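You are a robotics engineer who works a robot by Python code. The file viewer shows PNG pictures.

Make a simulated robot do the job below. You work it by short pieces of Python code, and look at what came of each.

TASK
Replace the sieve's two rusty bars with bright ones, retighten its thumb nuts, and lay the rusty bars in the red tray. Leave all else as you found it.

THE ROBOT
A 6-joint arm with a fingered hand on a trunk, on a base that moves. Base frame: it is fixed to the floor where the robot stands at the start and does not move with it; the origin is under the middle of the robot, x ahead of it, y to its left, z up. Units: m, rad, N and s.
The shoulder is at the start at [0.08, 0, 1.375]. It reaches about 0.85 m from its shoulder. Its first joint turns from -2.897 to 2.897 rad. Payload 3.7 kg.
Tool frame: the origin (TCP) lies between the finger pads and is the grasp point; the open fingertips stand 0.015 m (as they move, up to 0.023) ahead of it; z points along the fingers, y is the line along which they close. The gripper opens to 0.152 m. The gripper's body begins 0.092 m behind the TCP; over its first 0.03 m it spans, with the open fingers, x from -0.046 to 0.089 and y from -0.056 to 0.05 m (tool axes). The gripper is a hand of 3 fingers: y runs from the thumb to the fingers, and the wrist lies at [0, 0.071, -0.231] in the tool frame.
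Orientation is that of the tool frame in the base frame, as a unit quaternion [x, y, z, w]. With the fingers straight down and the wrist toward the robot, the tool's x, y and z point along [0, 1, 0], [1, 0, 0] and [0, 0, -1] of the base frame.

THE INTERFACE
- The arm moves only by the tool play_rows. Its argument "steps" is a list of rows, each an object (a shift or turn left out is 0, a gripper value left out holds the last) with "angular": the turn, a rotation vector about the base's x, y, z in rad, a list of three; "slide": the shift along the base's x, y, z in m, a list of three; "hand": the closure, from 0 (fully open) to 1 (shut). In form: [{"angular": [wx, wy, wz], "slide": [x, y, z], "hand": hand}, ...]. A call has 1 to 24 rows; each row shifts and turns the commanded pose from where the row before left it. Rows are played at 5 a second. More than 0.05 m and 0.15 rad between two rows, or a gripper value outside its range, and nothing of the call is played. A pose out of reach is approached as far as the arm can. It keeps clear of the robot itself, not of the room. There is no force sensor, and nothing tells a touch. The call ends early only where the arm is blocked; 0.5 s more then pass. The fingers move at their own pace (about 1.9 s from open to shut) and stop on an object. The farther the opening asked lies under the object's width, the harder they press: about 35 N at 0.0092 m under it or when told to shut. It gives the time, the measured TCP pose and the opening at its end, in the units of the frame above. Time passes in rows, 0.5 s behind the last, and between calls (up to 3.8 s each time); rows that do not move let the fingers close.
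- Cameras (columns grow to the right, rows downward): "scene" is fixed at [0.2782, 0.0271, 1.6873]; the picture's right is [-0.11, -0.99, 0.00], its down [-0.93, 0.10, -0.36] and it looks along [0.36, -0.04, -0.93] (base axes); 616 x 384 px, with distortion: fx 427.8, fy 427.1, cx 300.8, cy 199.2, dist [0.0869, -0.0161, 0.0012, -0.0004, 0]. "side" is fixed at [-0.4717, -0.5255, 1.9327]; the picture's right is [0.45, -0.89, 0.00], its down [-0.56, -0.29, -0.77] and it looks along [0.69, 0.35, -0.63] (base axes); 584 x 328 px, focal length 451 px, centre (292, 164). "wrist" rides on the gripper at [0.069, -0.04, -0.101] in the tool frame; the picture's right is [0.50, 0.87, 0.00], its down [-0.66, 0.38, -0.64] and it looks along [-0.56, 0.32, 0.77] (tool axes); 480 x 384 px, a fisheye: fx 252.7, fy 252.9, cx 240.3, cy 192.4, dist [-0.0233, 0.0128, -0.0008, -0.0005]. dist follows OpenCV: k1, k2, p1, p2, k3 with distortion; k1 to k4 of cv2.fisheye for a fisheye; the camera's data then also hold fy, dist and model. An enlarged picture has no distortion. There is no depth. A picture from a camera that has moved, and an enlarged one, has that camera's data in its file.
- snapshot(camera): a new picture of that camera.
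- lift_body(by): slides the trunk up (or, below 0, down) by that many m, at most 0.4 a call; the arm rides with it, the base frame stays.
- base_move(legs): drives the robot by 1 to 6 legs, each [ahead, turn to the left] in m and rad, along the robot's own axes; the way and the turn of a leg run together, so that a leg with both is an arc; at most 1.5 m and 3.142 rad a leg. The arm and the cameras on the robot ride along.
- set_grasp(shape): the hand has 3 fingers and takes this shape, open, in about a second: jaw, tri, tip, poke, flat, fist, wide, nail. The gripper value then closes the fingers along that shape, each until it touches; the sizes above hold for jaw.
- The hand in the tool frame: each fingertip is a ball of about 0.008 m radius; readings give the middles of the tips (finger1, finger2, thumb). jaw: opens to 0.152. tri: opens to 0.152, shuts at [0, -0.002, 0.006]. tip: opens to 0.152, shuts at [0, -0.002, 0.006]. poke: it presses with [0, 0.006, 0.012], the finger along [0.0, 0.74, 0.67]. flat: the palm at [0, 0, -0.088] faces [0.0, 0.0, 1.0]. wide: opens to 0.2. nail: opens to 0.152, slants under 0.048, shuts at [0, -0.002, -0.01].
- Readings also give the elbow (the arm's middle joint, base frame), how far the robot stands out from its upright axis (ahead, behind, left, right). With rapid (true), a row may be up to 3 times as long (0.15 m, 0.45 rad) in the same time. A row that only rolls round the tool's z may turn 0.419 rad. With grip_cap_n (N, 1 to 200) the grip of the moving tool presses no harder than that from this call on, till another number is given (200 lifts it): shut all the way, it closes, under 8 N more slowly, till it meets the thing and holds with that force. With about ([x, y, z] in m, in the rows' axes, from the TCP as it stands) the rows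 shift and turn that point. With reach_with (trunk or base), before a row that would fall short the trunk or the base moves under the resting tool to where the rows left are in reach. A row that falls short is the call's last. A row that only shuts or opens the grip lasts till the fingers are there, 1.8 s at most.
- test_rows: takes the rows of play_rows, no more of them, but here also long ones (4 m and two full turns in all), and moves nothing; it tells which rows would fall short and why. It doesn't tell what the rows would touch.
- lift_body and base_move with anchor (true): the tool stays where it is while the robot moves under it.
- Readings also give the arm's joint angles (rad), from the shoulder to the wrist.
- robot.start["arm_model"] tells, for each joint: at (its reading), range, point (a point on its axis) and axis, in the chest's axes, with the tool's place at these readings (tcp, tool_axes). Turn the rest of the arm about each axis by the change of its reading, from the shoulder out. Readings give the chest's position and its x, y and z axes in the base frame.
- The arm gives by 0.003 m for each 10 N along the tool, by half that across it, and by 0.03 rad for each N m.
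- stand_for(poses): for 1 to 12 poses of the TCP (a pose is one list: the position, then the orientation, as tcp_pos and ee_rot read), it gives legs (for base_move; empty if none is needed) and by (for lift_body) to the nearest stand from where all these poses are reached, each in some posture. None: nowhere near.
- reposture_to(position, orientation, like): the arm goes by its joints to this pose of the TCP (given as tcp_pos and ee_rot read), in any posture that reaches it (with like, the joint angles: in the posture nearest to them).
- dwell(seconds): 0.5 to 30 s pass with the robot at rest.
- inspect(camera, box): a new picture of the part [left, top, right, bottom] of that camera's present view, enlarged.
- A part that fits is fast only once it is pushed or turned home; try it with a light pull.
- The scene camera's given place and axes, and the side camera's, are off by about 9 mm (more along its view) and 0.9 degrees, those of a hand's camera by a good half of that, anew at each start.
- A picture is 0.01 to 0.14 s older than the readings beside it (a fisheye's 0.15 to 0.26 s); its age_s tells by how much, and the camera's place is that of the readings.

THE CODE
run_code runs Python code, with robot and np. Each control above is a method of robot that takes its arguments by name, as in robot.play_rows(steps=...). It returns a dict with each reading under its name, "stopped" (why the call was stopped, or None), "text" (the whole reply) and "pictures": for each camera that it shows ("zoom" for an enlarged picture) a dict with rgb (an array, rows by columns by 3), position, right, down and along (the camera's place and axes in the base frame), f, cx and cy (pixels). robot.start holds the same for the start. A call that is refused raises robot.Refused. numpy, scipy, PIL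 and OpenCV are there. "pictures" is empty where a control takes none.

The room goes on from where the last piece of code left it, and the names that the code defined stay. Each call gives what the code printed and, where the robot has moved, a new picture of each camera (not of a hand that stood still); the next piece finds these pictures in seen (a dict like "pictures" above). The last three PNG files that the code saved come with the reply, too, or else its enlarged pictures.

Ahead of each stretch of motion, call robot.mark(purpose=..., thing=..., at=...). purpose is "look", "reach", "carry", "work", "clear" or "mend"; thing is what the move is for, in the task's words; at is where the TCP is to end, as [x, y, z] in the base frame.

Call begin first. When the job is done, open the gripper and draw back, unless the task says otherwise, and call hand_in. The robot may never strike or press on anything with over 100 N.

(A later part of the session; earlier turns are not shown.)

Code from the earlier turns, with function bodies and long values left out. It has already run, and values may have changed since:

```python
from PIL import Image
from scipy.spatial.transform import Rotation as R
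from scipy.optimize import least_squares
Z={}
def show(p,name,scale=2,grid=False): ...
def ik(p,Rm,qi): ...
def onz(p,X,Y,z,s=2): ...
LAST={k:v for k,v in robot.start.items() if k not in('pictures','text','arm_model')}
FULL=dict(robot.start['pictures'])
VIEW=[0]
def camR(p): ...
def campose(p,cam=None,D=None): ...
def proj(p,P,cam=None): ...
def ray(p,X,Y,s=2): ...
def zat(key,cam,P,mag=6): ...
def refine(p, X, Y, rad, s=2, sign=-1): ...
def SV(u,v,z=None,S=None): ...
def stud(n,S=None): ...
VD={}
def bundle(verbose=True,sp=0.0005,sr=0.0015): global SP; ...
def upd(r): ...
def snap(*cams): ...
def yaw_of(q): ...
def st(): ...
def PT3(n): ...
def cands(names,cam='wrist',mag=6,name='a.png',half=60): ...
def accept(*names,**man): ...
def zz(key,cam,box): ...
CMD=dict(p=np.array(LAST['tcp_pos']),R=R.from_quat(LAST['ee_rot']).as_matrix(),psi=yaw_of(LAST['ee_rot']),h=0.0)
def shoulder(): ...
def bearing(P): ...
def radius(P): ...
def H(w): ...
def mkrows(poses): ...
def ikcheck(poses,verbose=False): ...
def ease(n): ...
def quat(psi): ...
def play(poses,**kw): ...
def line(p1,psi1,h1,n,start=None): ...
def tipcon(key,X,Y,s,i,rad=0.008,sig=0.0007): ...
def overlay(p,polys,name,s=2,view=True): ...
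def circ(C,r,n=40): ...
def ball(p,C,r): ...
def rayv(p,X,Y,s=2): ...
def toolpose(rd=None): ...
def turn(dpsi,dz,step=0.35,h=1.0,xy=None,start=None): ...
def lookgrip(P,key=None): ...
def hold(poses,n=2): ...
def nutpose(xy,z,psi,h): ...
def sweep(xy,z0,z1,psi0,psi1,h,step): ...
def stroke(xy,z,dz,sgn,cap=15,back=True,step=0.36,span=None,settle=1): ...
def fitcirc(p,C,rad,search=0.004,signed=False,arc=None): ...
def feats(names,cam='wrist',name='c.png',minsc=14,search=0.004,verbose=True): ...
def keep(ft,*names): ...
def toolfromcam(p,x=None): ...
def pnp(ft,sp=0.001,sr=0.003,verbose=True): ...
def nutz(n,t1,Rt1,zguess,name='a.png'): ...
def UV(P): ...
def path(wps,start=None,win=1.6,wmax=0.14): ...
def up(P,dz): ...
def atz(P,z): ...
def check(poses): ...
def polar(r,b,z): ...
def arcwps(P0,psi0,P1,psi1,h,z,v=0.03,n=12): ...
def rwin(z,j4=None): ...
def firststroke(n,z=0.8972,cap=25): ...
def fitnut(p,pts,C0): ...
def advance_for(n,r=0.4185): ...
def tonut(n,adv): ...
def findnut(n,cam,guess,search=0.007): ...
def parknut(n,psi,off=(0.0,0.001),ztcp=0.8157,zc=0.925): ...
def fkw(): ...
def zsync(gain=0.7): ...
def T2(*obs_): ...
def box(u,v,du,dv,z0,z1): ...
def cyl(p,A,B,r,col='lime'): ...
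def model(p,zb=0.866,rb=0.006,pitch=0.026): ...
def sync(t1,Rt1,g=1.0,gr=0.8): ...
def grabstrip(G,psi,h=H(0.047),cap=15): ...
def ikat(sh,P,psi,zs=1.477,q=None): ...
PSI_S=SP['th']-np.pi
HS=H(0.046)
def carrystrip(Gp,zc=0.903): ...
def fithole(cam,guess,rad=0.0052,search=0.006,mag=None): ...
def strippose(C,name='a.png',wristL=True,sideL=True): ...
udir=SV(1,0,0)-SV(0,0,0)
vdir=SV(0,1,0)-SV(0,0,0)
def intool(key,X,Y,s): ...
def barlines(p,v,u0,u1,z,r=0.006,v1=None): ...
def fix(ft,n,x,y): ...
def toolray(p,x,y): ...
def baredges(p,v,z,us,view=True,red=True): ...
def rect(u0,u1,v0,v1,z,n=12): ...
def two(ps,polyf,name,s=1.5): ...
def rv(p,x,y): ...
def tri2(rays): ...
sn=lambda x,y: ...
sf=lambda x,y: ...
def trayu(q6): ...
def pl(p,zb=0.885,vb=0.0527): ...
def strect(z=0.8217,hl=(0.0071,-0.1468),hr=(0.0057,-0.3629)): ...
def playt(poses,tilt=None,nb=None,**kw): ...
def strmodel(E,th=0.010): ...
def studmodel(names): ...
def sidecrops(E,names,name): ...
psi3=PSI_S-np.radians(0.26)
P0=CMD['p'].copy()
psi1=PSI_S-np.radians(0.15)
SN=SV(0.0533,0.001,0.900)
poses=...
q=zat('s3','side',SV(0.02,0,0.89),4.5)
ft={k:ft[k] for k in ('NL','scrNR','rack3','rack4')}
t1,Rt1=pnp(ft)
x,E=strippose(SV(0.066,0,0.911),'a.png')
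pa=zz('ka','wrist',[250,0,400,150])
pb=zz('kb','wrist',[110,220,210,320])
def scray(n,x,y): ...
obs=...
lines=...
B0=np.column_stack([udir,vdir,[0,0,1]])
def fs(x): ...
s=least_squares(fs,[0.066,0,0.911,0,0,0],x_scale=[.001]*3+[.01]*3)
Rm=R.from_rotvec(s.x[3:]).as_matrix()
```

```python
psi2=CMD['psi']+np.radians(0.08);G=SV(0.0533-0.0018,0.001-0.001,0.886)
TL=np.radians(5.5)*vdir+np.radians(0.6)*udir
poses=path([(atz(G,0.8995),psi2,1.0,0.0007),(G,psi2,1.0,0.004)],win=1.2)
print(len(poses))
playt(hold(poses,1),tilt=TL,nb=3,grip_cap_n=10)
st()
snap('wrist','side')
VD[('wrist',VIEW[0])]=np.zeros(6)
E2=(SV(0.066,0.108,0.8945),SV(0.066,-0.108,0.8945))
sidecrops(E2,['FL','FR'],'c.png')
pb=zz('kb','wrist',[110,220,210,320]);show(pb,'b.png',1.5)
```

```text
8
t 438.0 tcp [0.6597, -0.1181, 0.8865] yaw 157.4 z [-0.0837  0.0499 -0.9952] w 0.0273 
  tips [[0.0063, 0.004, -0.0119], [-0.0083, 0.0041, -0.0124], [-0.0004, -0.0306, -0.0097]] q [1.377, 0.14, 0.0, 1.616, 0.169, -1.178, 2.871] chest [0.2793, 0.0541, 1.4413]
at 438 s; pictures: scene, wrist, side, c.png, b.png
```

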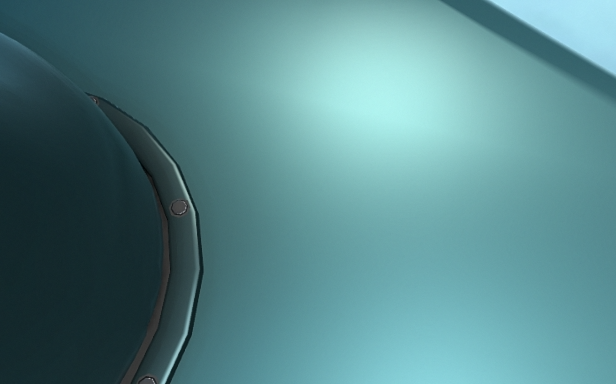

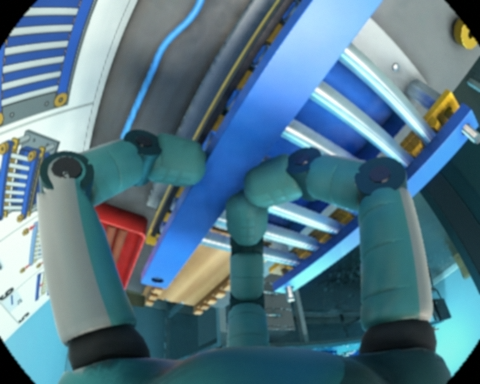

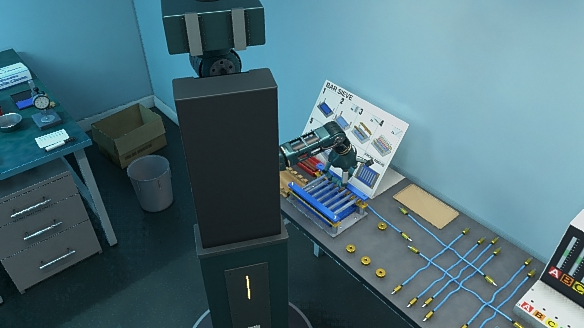

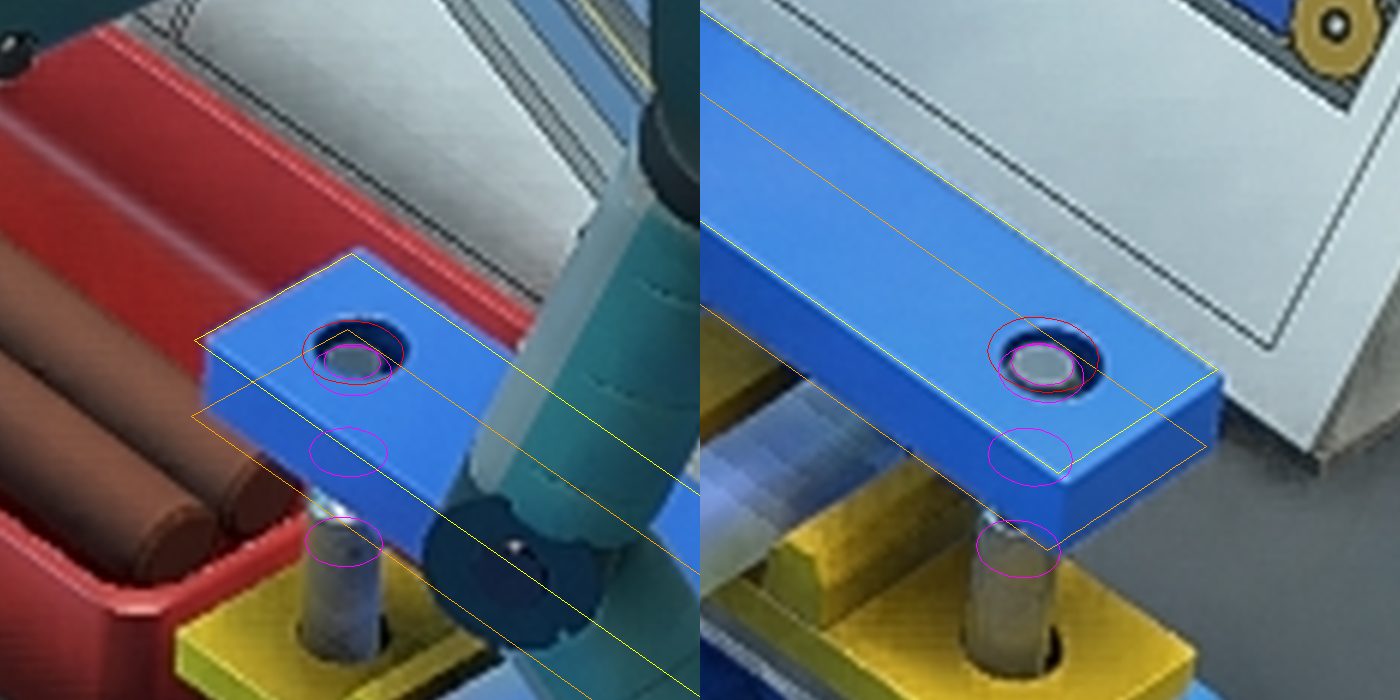

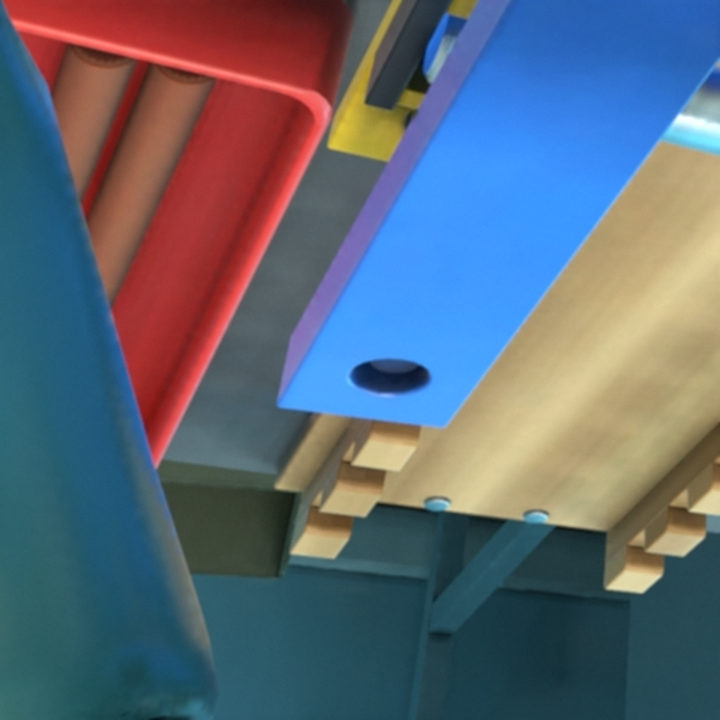

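```python
G=SV(0.0515,0.0006,0.8745)
poses=path([(atz(G,0.879),psi2,1.0,0.005),(G,psi2,1.0,0.003)],win=1.2)
playt(poses,grip_cap_n=10)
P1=G+0.003*udir+[0,0,0.002]
P2=SV(0.058,-0.02,0.926)
robot.mark(purpose='clear',thing='far blue strip',at=[float(x) for x in P2])
poses=[(G+0.001*udir+[0,0,0.0005],psi2,HS),(P1,psi2,HS),(P1,psi2,HS)]
playt(poses,grip_cap_n=8)
p2=path([(atz(P1,0.893),psi2,HS,0.008),(P2,psi2+0.15,HS,0.018)],win=1.3)
playt(p2,tilt=np.zeros(3),grip_cap_n=8)
st()
snap('wrist','side')
q=zat('s3','side',SV(0.02,0,0.89),4.5);show(q,'b.png',2)
E2=(SV(0.066,0.108,0.880),SV(0.066,-0.108,0.880));VD[('wrist',VIEW[0])]=np.zeros(6)
sidecrops(E2,['FL','FR'],'c.png')
E2=(SV(-0.066,0.108,0.880),SV(-0.066,-0.108,0.880))
sidecrops(E2,['NL','NR'],'a.png')
print('r FR',radius(stud('FR')),'rwin',[round(rwin(z),4) for z in (0.896,0.9,0.91,0.922)],LAST['robot x, y, heading'],LAST['stands out'])
```

```text
t 442.1 tcp [0.6589, -0.1405, 0.9254] yaw 165.9 z [ 0.  0. -1.] w 0.047 
  tips [[0.0271, 0.0159, -0.0086], [-0.0274, 0.0162, -0.0097], [0.0002, -0.0319, -0.0097]] q [1.464, 0.134, 0.0, 1.754, 0.325, -1.269, 2.649] chest [0.2789, 0.0543, 1.4415]
r FR 0.44237593314491364 rwin [0.4396, 0.442, 0.4505, 0.4597] [0.2812, 0.0541, 0.721] [0.268, 0.268, 0.304, 0.498]
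at 442 s; pictures: scene, wrist, side, b.png, c.png, a.png
```

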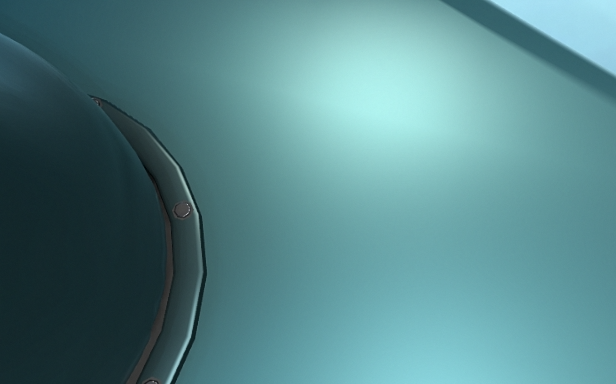

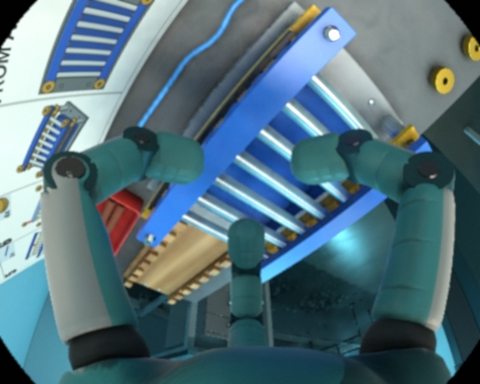

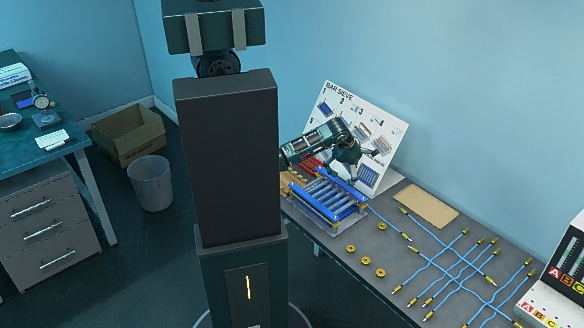

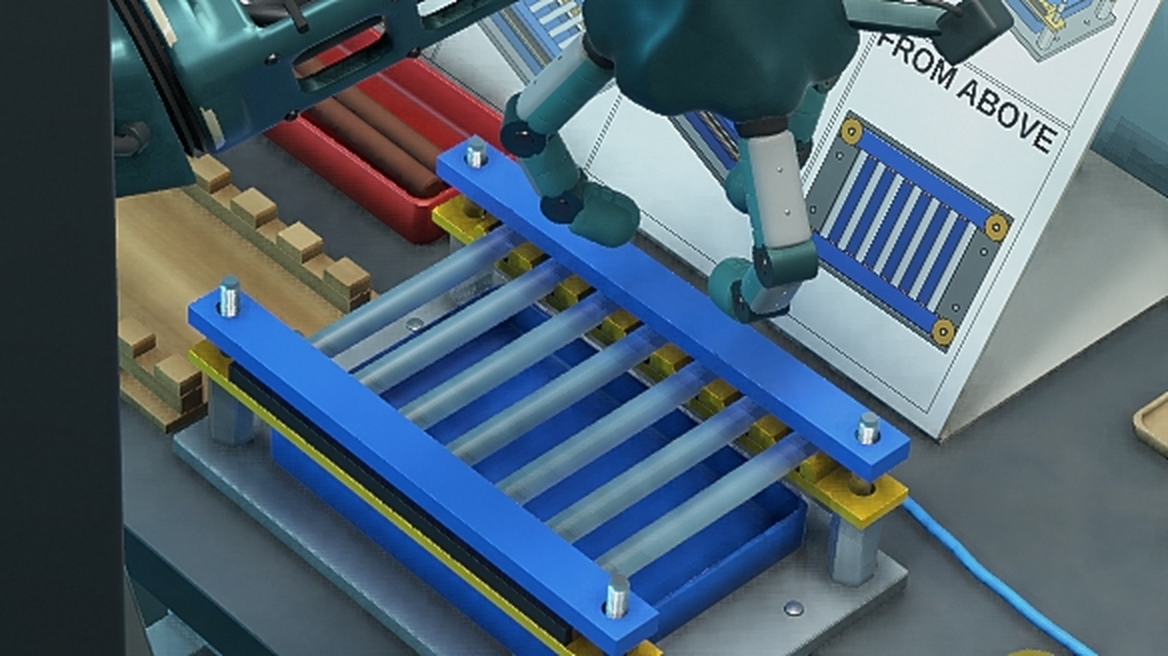

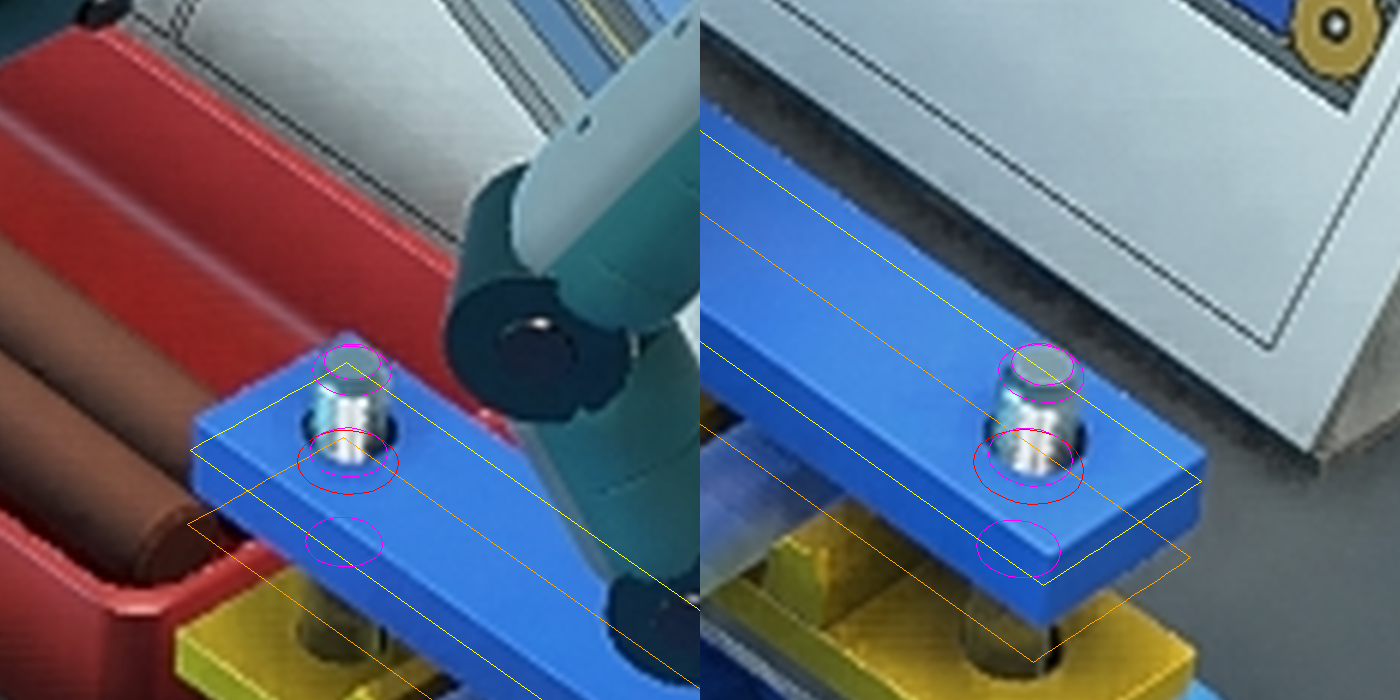

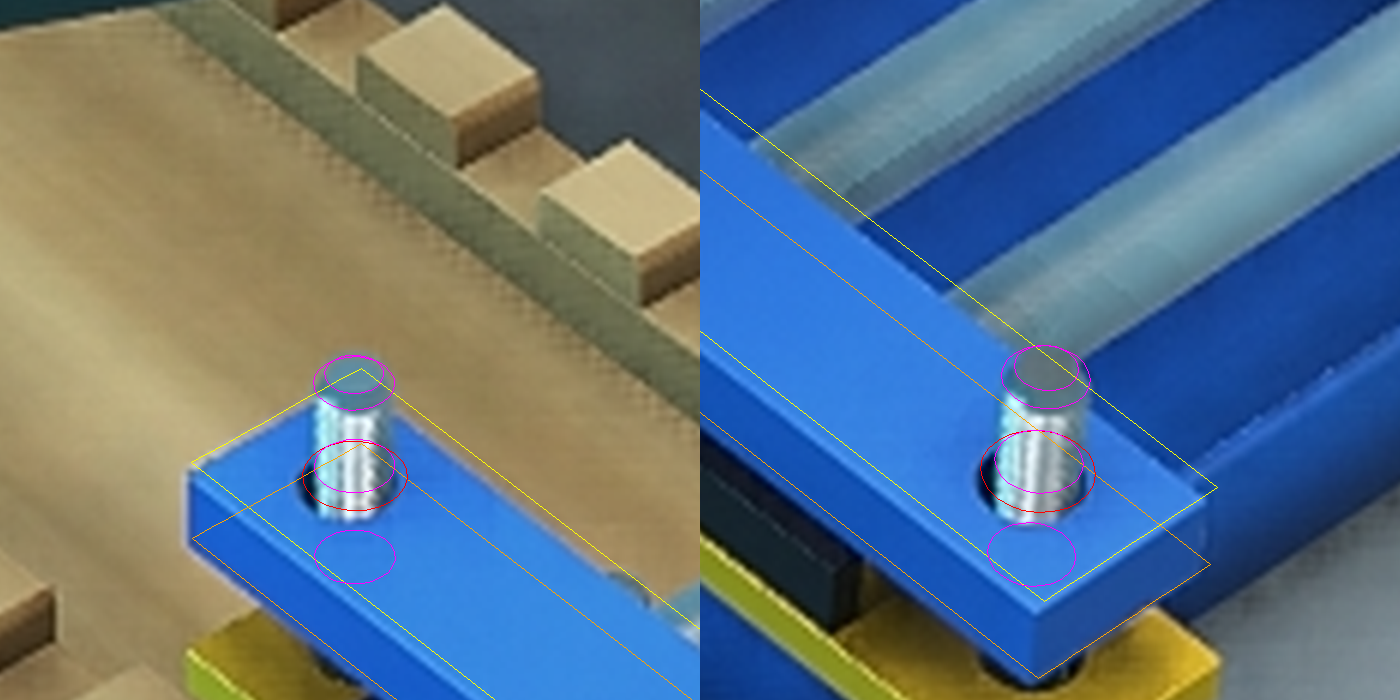

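```python
pa=zz('ka','wrist',[270,0,370,100]);pb=zz('kb','wrist',[125,170,215,260])
two([pa,pb],lambda p:[],'a.png',2)
pc=zz('kc','wrist',[190,60,290,160]);pd=zz('kd','wrist',[350,90,450,190])
two([pc,pd],lambda p:[],'b.png',2)
q=zat('s3','side',SV(0.066,-0.06,0.875),6);show(q,'t.png',4);Image.open('t.png').crop((600,300,1700,1000)).save('c.png')
```

```text
at 442 s; pictures: a.png, b.png, c.png
```

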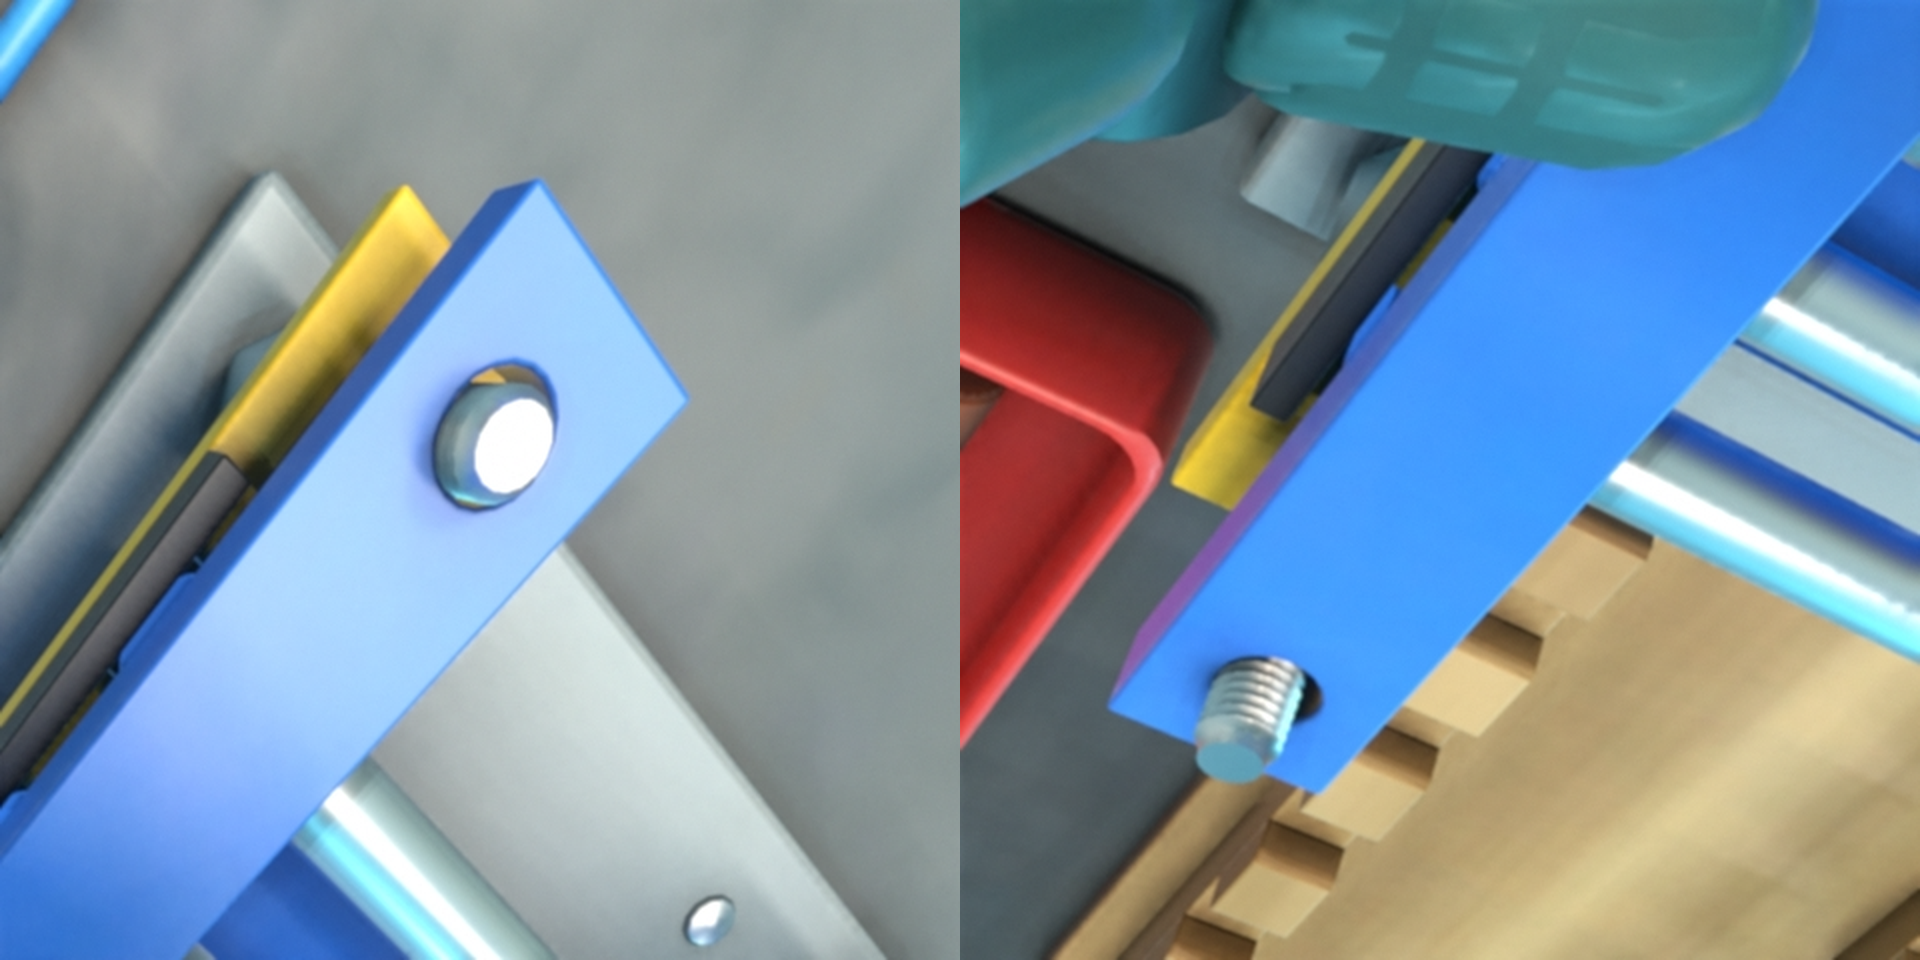

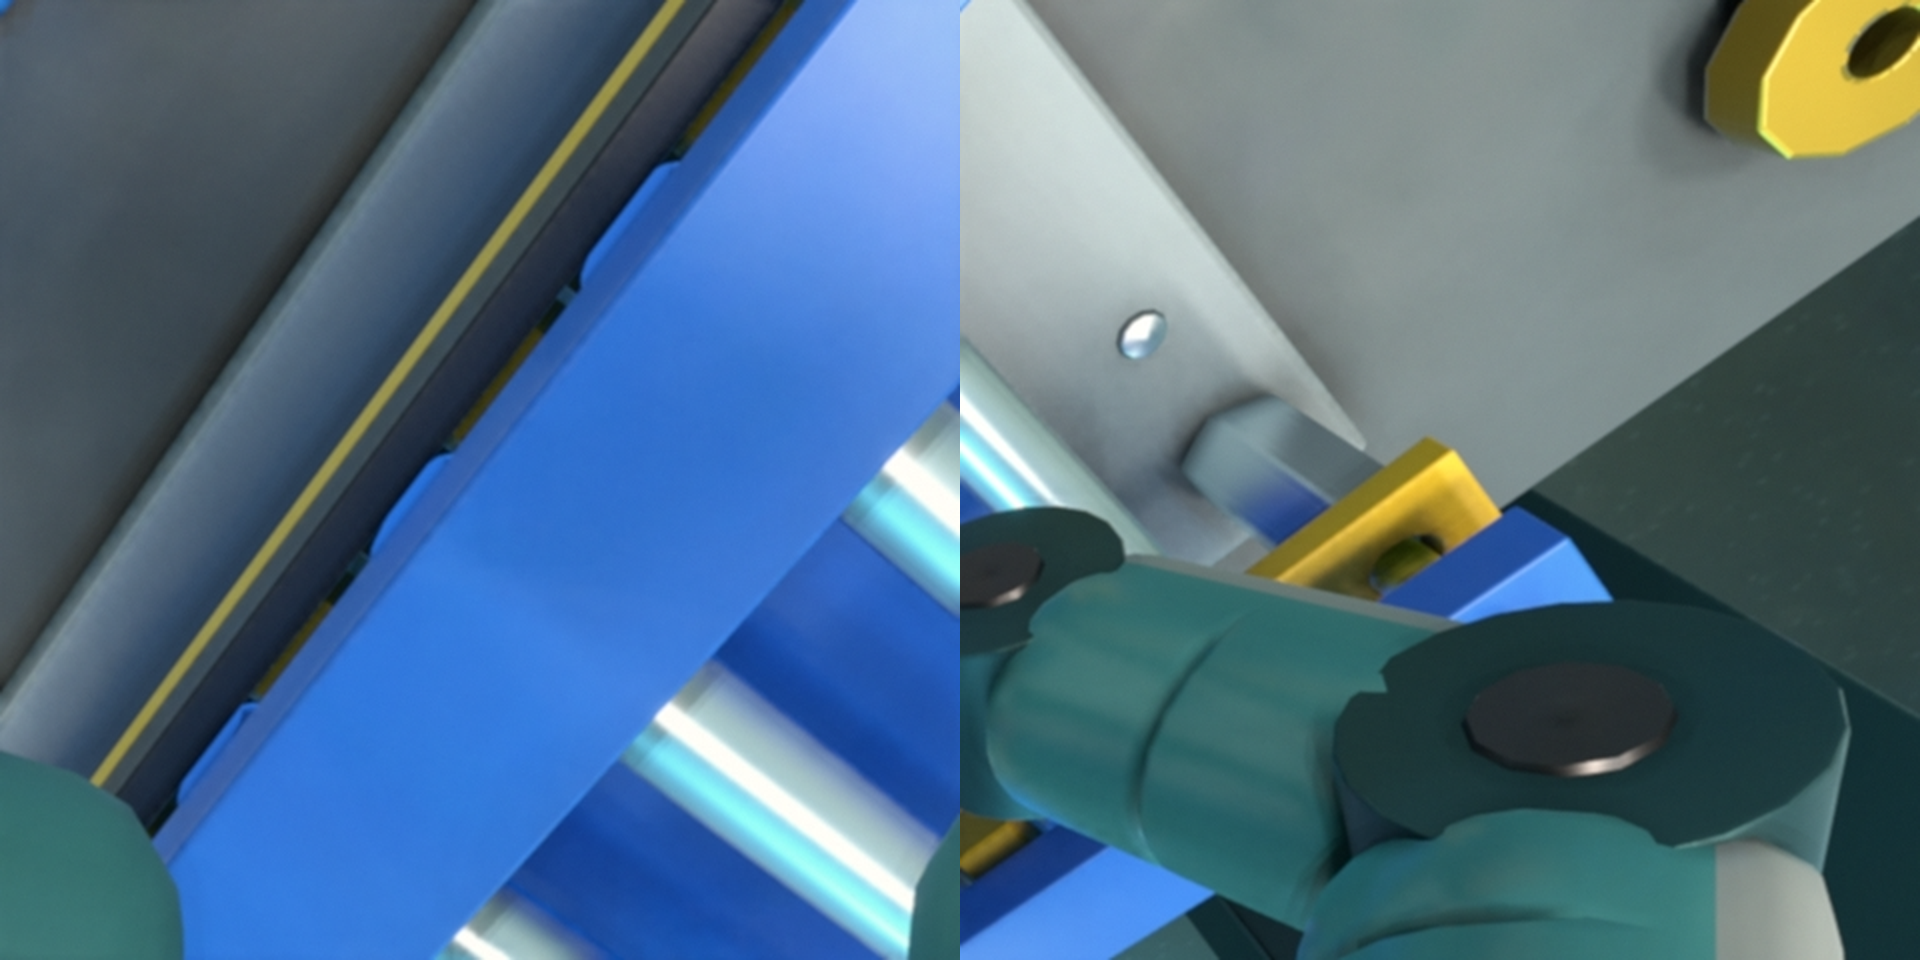

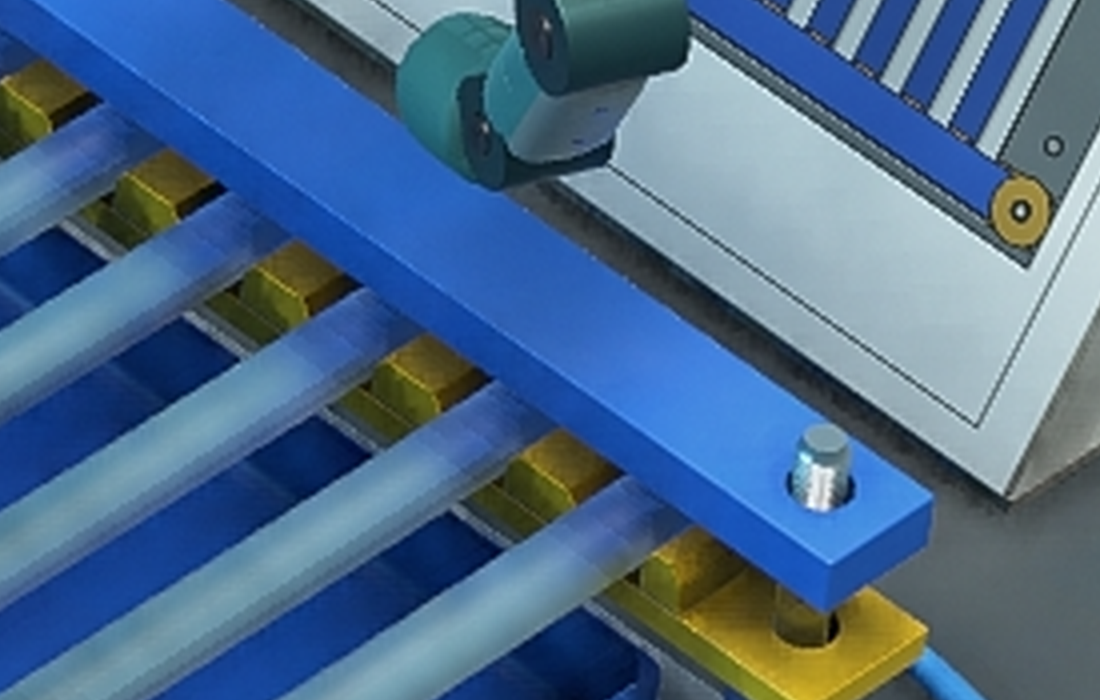

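```python
G=SV(0.0665,0.0,0.8755);ps=CMD['psi']
robot.mark(purpose='work',thing='far blue strip',at=[float(x) for x in G])
poses=path([(atz(G,0.905),ps,0.95,0.012),(atz(G,0.888),ps,0.97,0.010),(G,ps,0.97,0.004)],win=1.3)
check(poses);playt(hold(poses,1),grip_cap_n=8)
st()
snap('wrist','side');VD[('wrist',VIEW[0])]=np.zeros(6)
E2=(SV(0.066,0.108,0.880),SV(0.066,-0.108,0.880))
sidecrops(E2,['FL','FR'],'c.png')
show(FULL['wrist'],'a.png',2)
```

```text
t 444.6 tcp [0.6759, -0.1261, 0.8814] yaw 165.9 z [ 0.0053 -0.0035 -1.    ] w 0.0055 
  tips [[0.0084, 0.0044, -0.0106], [-0.0081, 0.0042, -0.0108], [0.0001, -0.01, -0.0109]] q [1.4, 0.131, 0.0, 1.583, 0.307, -1.077, 2.656] chest [0.2781, 0.0555, 1.4415]
at 445 s; pictures: scene, wrist, side, c.png, a.png
```

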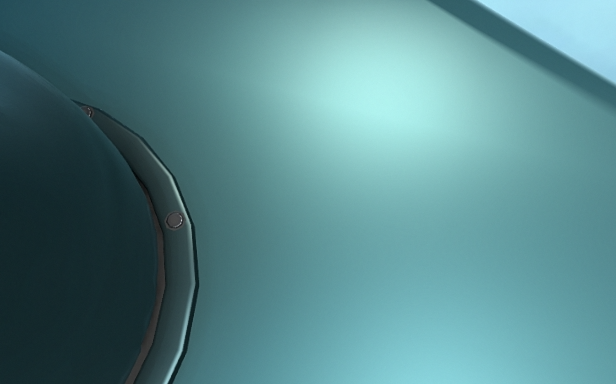

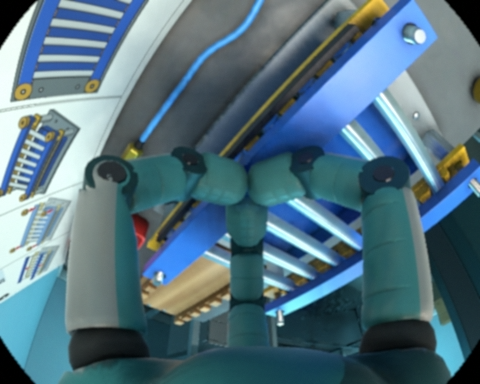

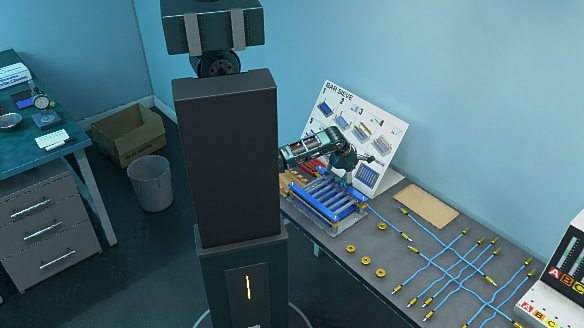

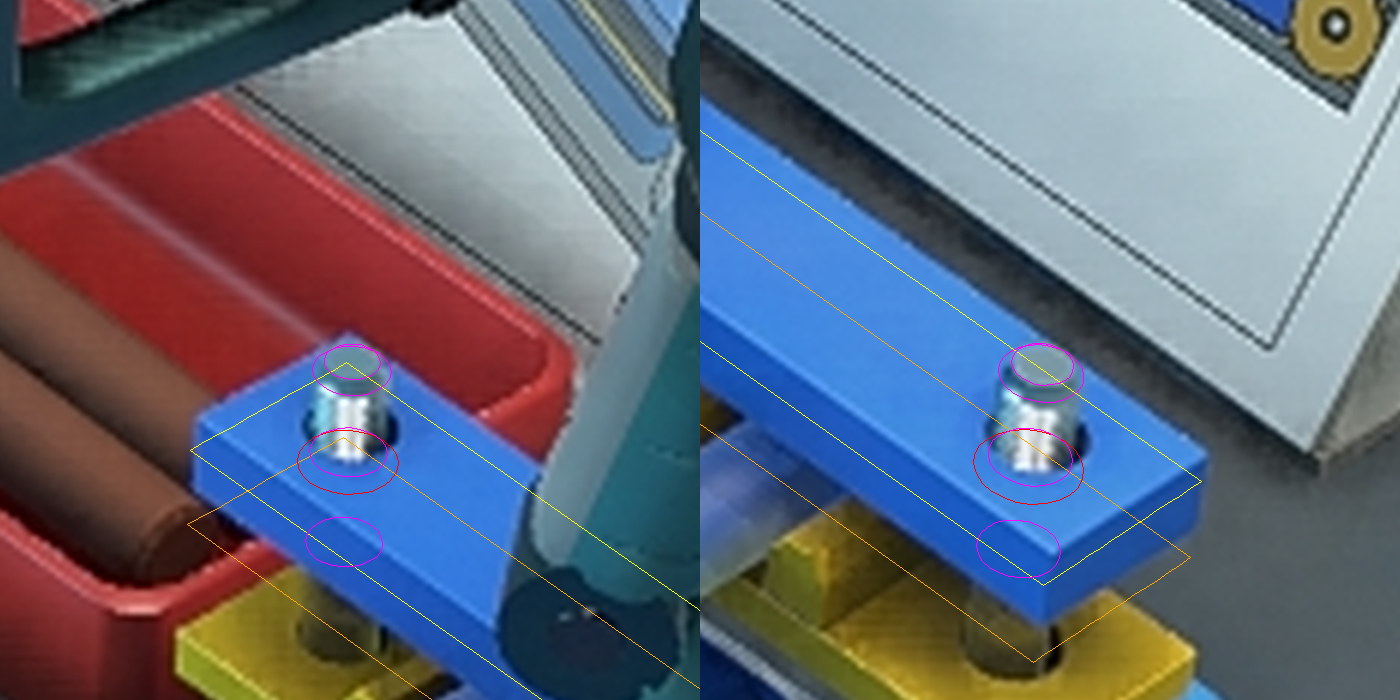

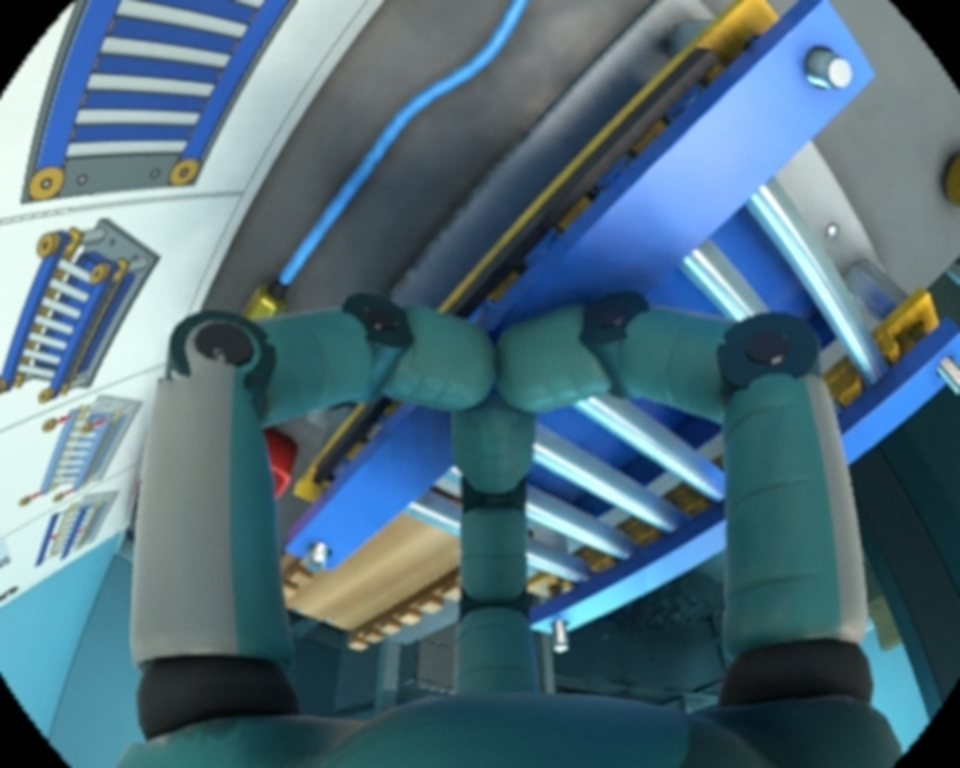

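```python
ft=feats(['FR','FL','NL','scrNR','rack3','rack4'],name='a.png')
pa=zat('ka','wrist',up(stud('FR'),-0.006),6);pb=zat('kb','wrist',up(stud('FL'),-0.006),6)
two([pa,pb],lambda p:[],'b.png',2)
```

```text
at 445 s; pictures: a.png, t.png, b.png
```

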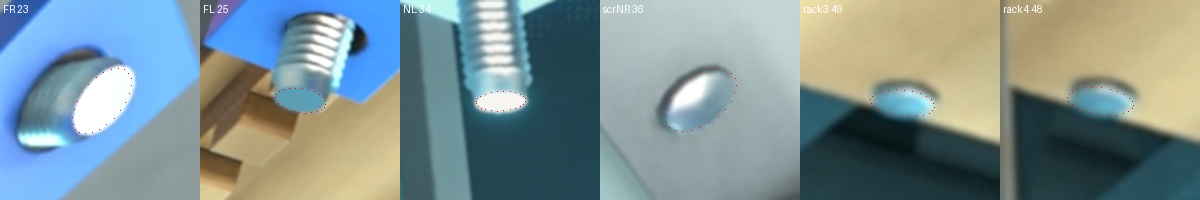

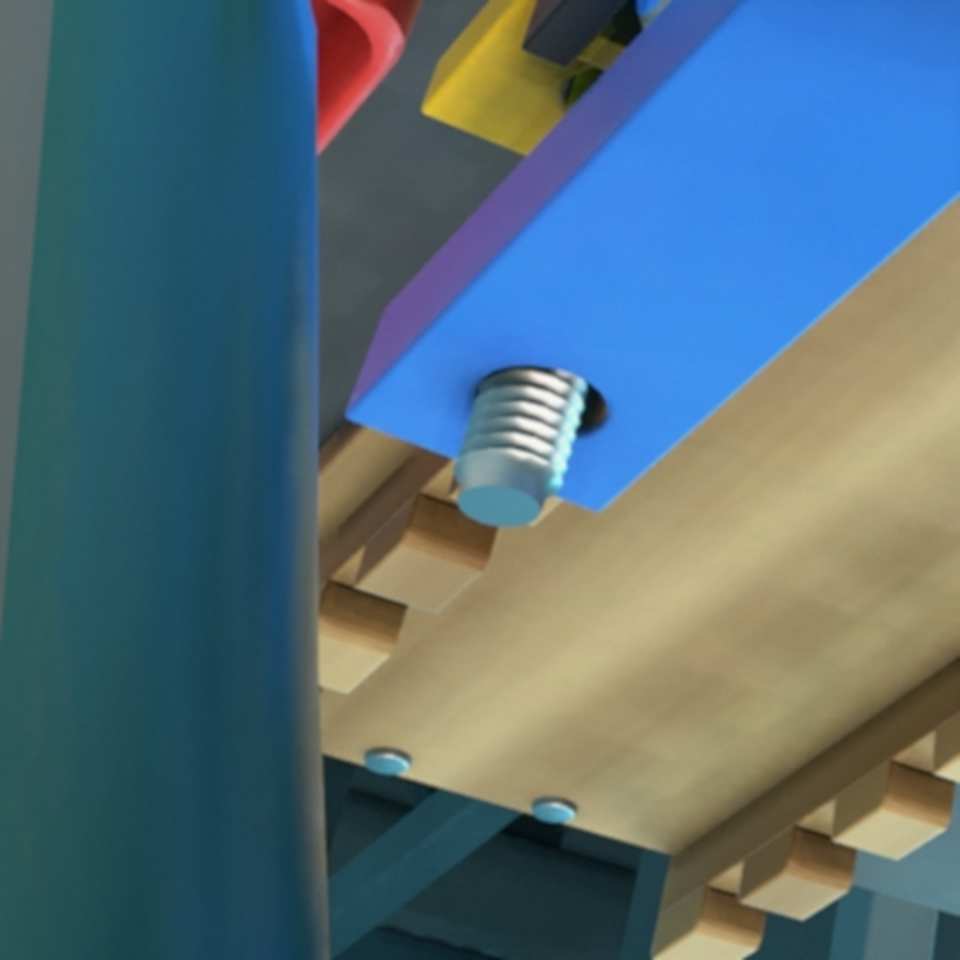

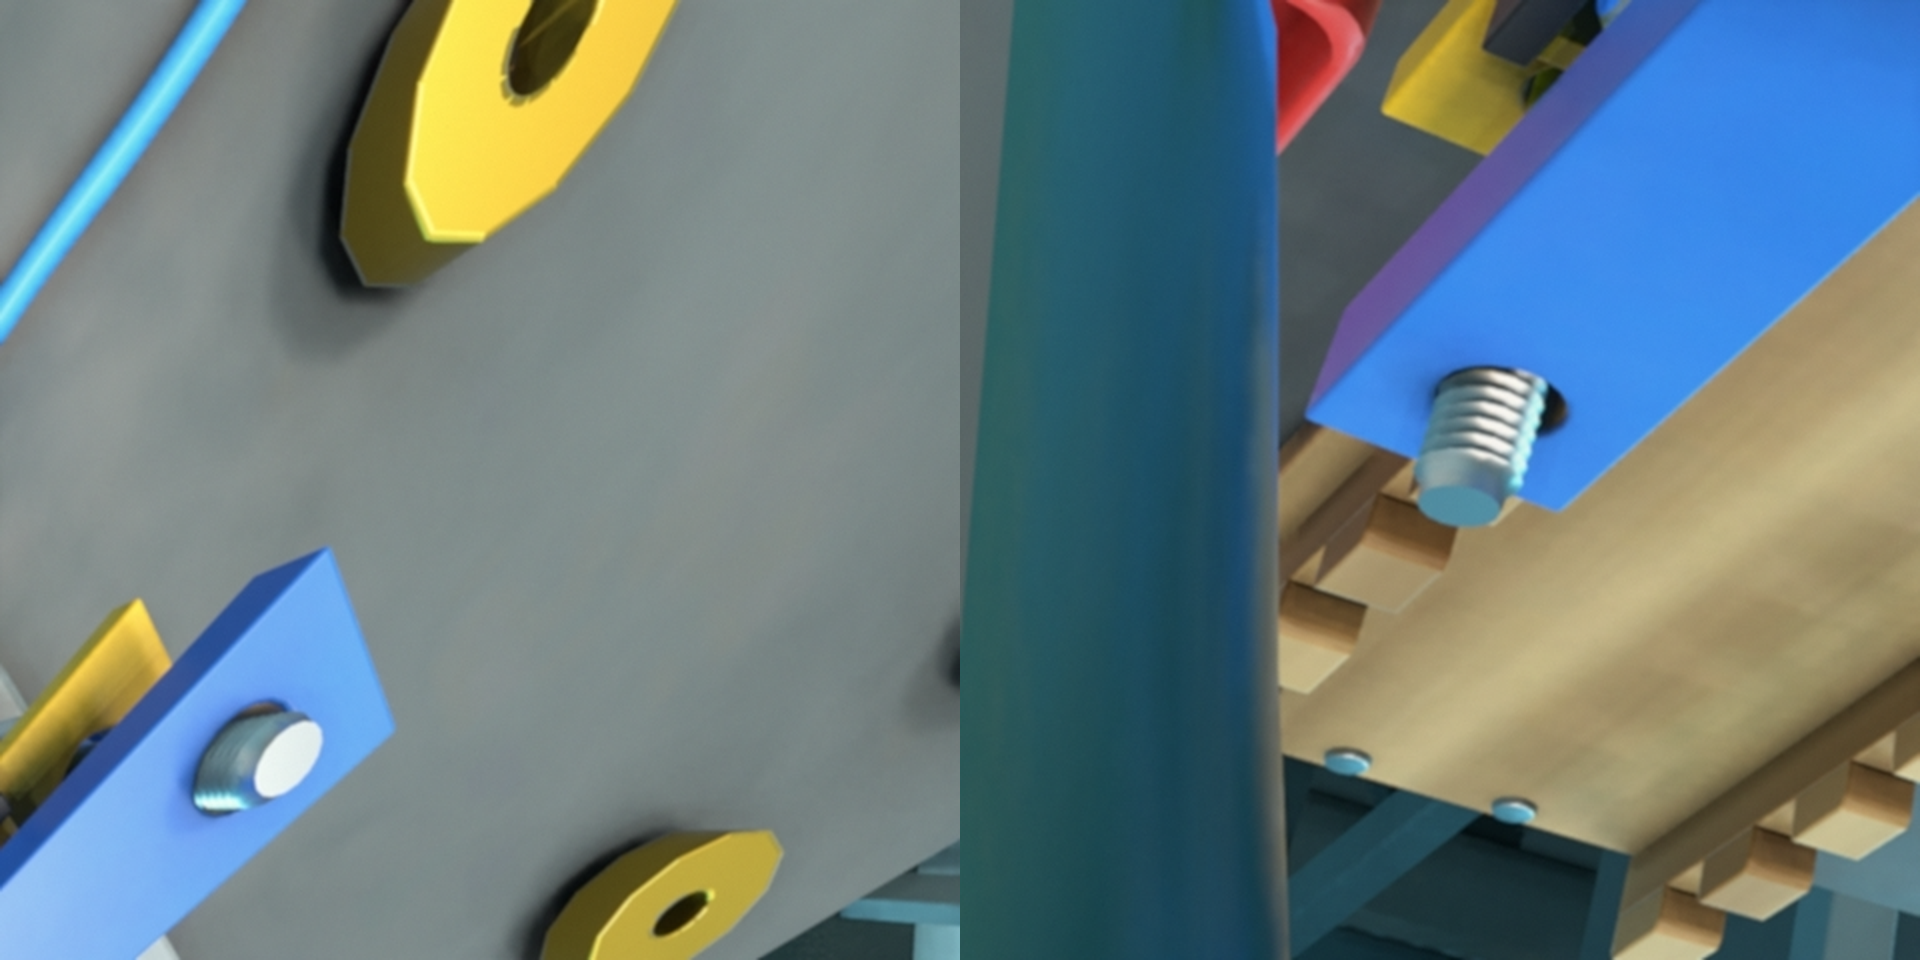

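```python
fix(ft,'FR',104,99)
t1,Rt1=pnp(ft,0.002,0.006);print(UV(t1),UV(CMD['p']))
obs=[((1,-1,0),rv(pa,328/2,546/2),.00015),((-1,-1,0),rv(pa,396/2,728/2),.00015),((1,-1,-1),rv(pa,254/2,577/2),.0003),
     ((1,1,0),rv(pb,347/2,415/2),.00015),((-1,1,0),rv(pb,599/2,511/2),.00015),((1,1,-1),rv(pb,386/2,311/2),.0003),
     ((-1,1,0),scray('FL',195,420),.0004),((1,1,0),scray('FL',352,331),.0004),((-1,-1,0),scray('FR',353,556),.0004),((1,-1,0),scray('FR',505,452),.0004)]
def fs(x):
    Rm=B0@R.from_rotvec(x[3:6]).as_matrix();C=SV(*x[:3]);dim=np.array([x[6],x[7],0.01])
    return np.concatenate([np.cross(C+Rm@(np.array(m)*dim)-o,d)/s for m,(o,d),s in obs])
s=least_squares(fs,[0.066,0,0.884,0,0,0,0.011,0.12],x_scale=[.001]*3+[.01]*3+[.001]*2);print(s.x[:3],np.degrees(s.x[3:6]),s.x[6:],s.cost)
Rm=R.from_rotvec(s.x[3:6]).as_matrix()
for v in (0.108,-0.108): print(s.x[:3]+Rm@[0,v,0],s.x[:3]+Rm@[0,v,-0.01])
for n,p,(x,y) in (('FR',pa,(288,756)),('FL',pb,(500,505))):
    o,d=rv(p,x/2,y/2);print(n,UV(o+d*(0.8933-o[2])/d[2]))
```

```text
pnp tcp [ 0.6772 -0.1247  0.8803] cam-only [ 0.6777 -0.126   0.8807] cmd [ 0.6769 -0.1217  0.8755] z [ 0.0044 -0.0042 -1.    ] yaw 165.92 ['FR', 'FL', 'NL', 'scrNR', 'rack3', 'rack4']
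[ 0.0679 -0.0026  0.8803] [ 0.0665 -0.      0.8755]
[ 0.0654 -0.001   0.8849] [0.1209 1.0185 0.0567] [0.0108 0.1197] 4.153206918544572
[0.0653 0.107  0.8851] [0.0651 0.107  0.8751]
[ 0.0655 -0.109   0.8847] [ 0.0653 -0.109   0.8747]
FR [ 0.0666 -0.1078  0.8933]
FL [0.0658 0.1079 0.8933]
at 445 s; pictures: none, as the robot has not moved
```

```python
G0=CMD['p'].copy();d=0.55*udir+0.83*vdir
poses=[(G0+d*0.001*k+[0,0,0.0008],ps,0.97) for k in (1,2,3,4)]
playt(hold(poses,1),grip_cap_n=8)
st()
snap('wrist','side');VD[('wrist',VIEW[0])]=np.zeros(6)
sidecrops(E2,['FL','FR'],'c.png')
```

```text
t 446.1 tcp [0.6766, -0.1236, 0.8758] yaw 165.7 z [-0.0016 -0.0012 -1.    ] w 0.0064 
  tips [[0.0107, 0.0059, -0.0094], [-0.0107, 0.0068, -0.0087], [-0.0002, -0.0114, -0.009]] q [1.391, 0.129, 0.0, 1.573, 0.3, -1.068, 2.663] chest [0.279, 0.0529, 1.4409]
at 446 s; pictures: scene, wrist, side, c.png
```

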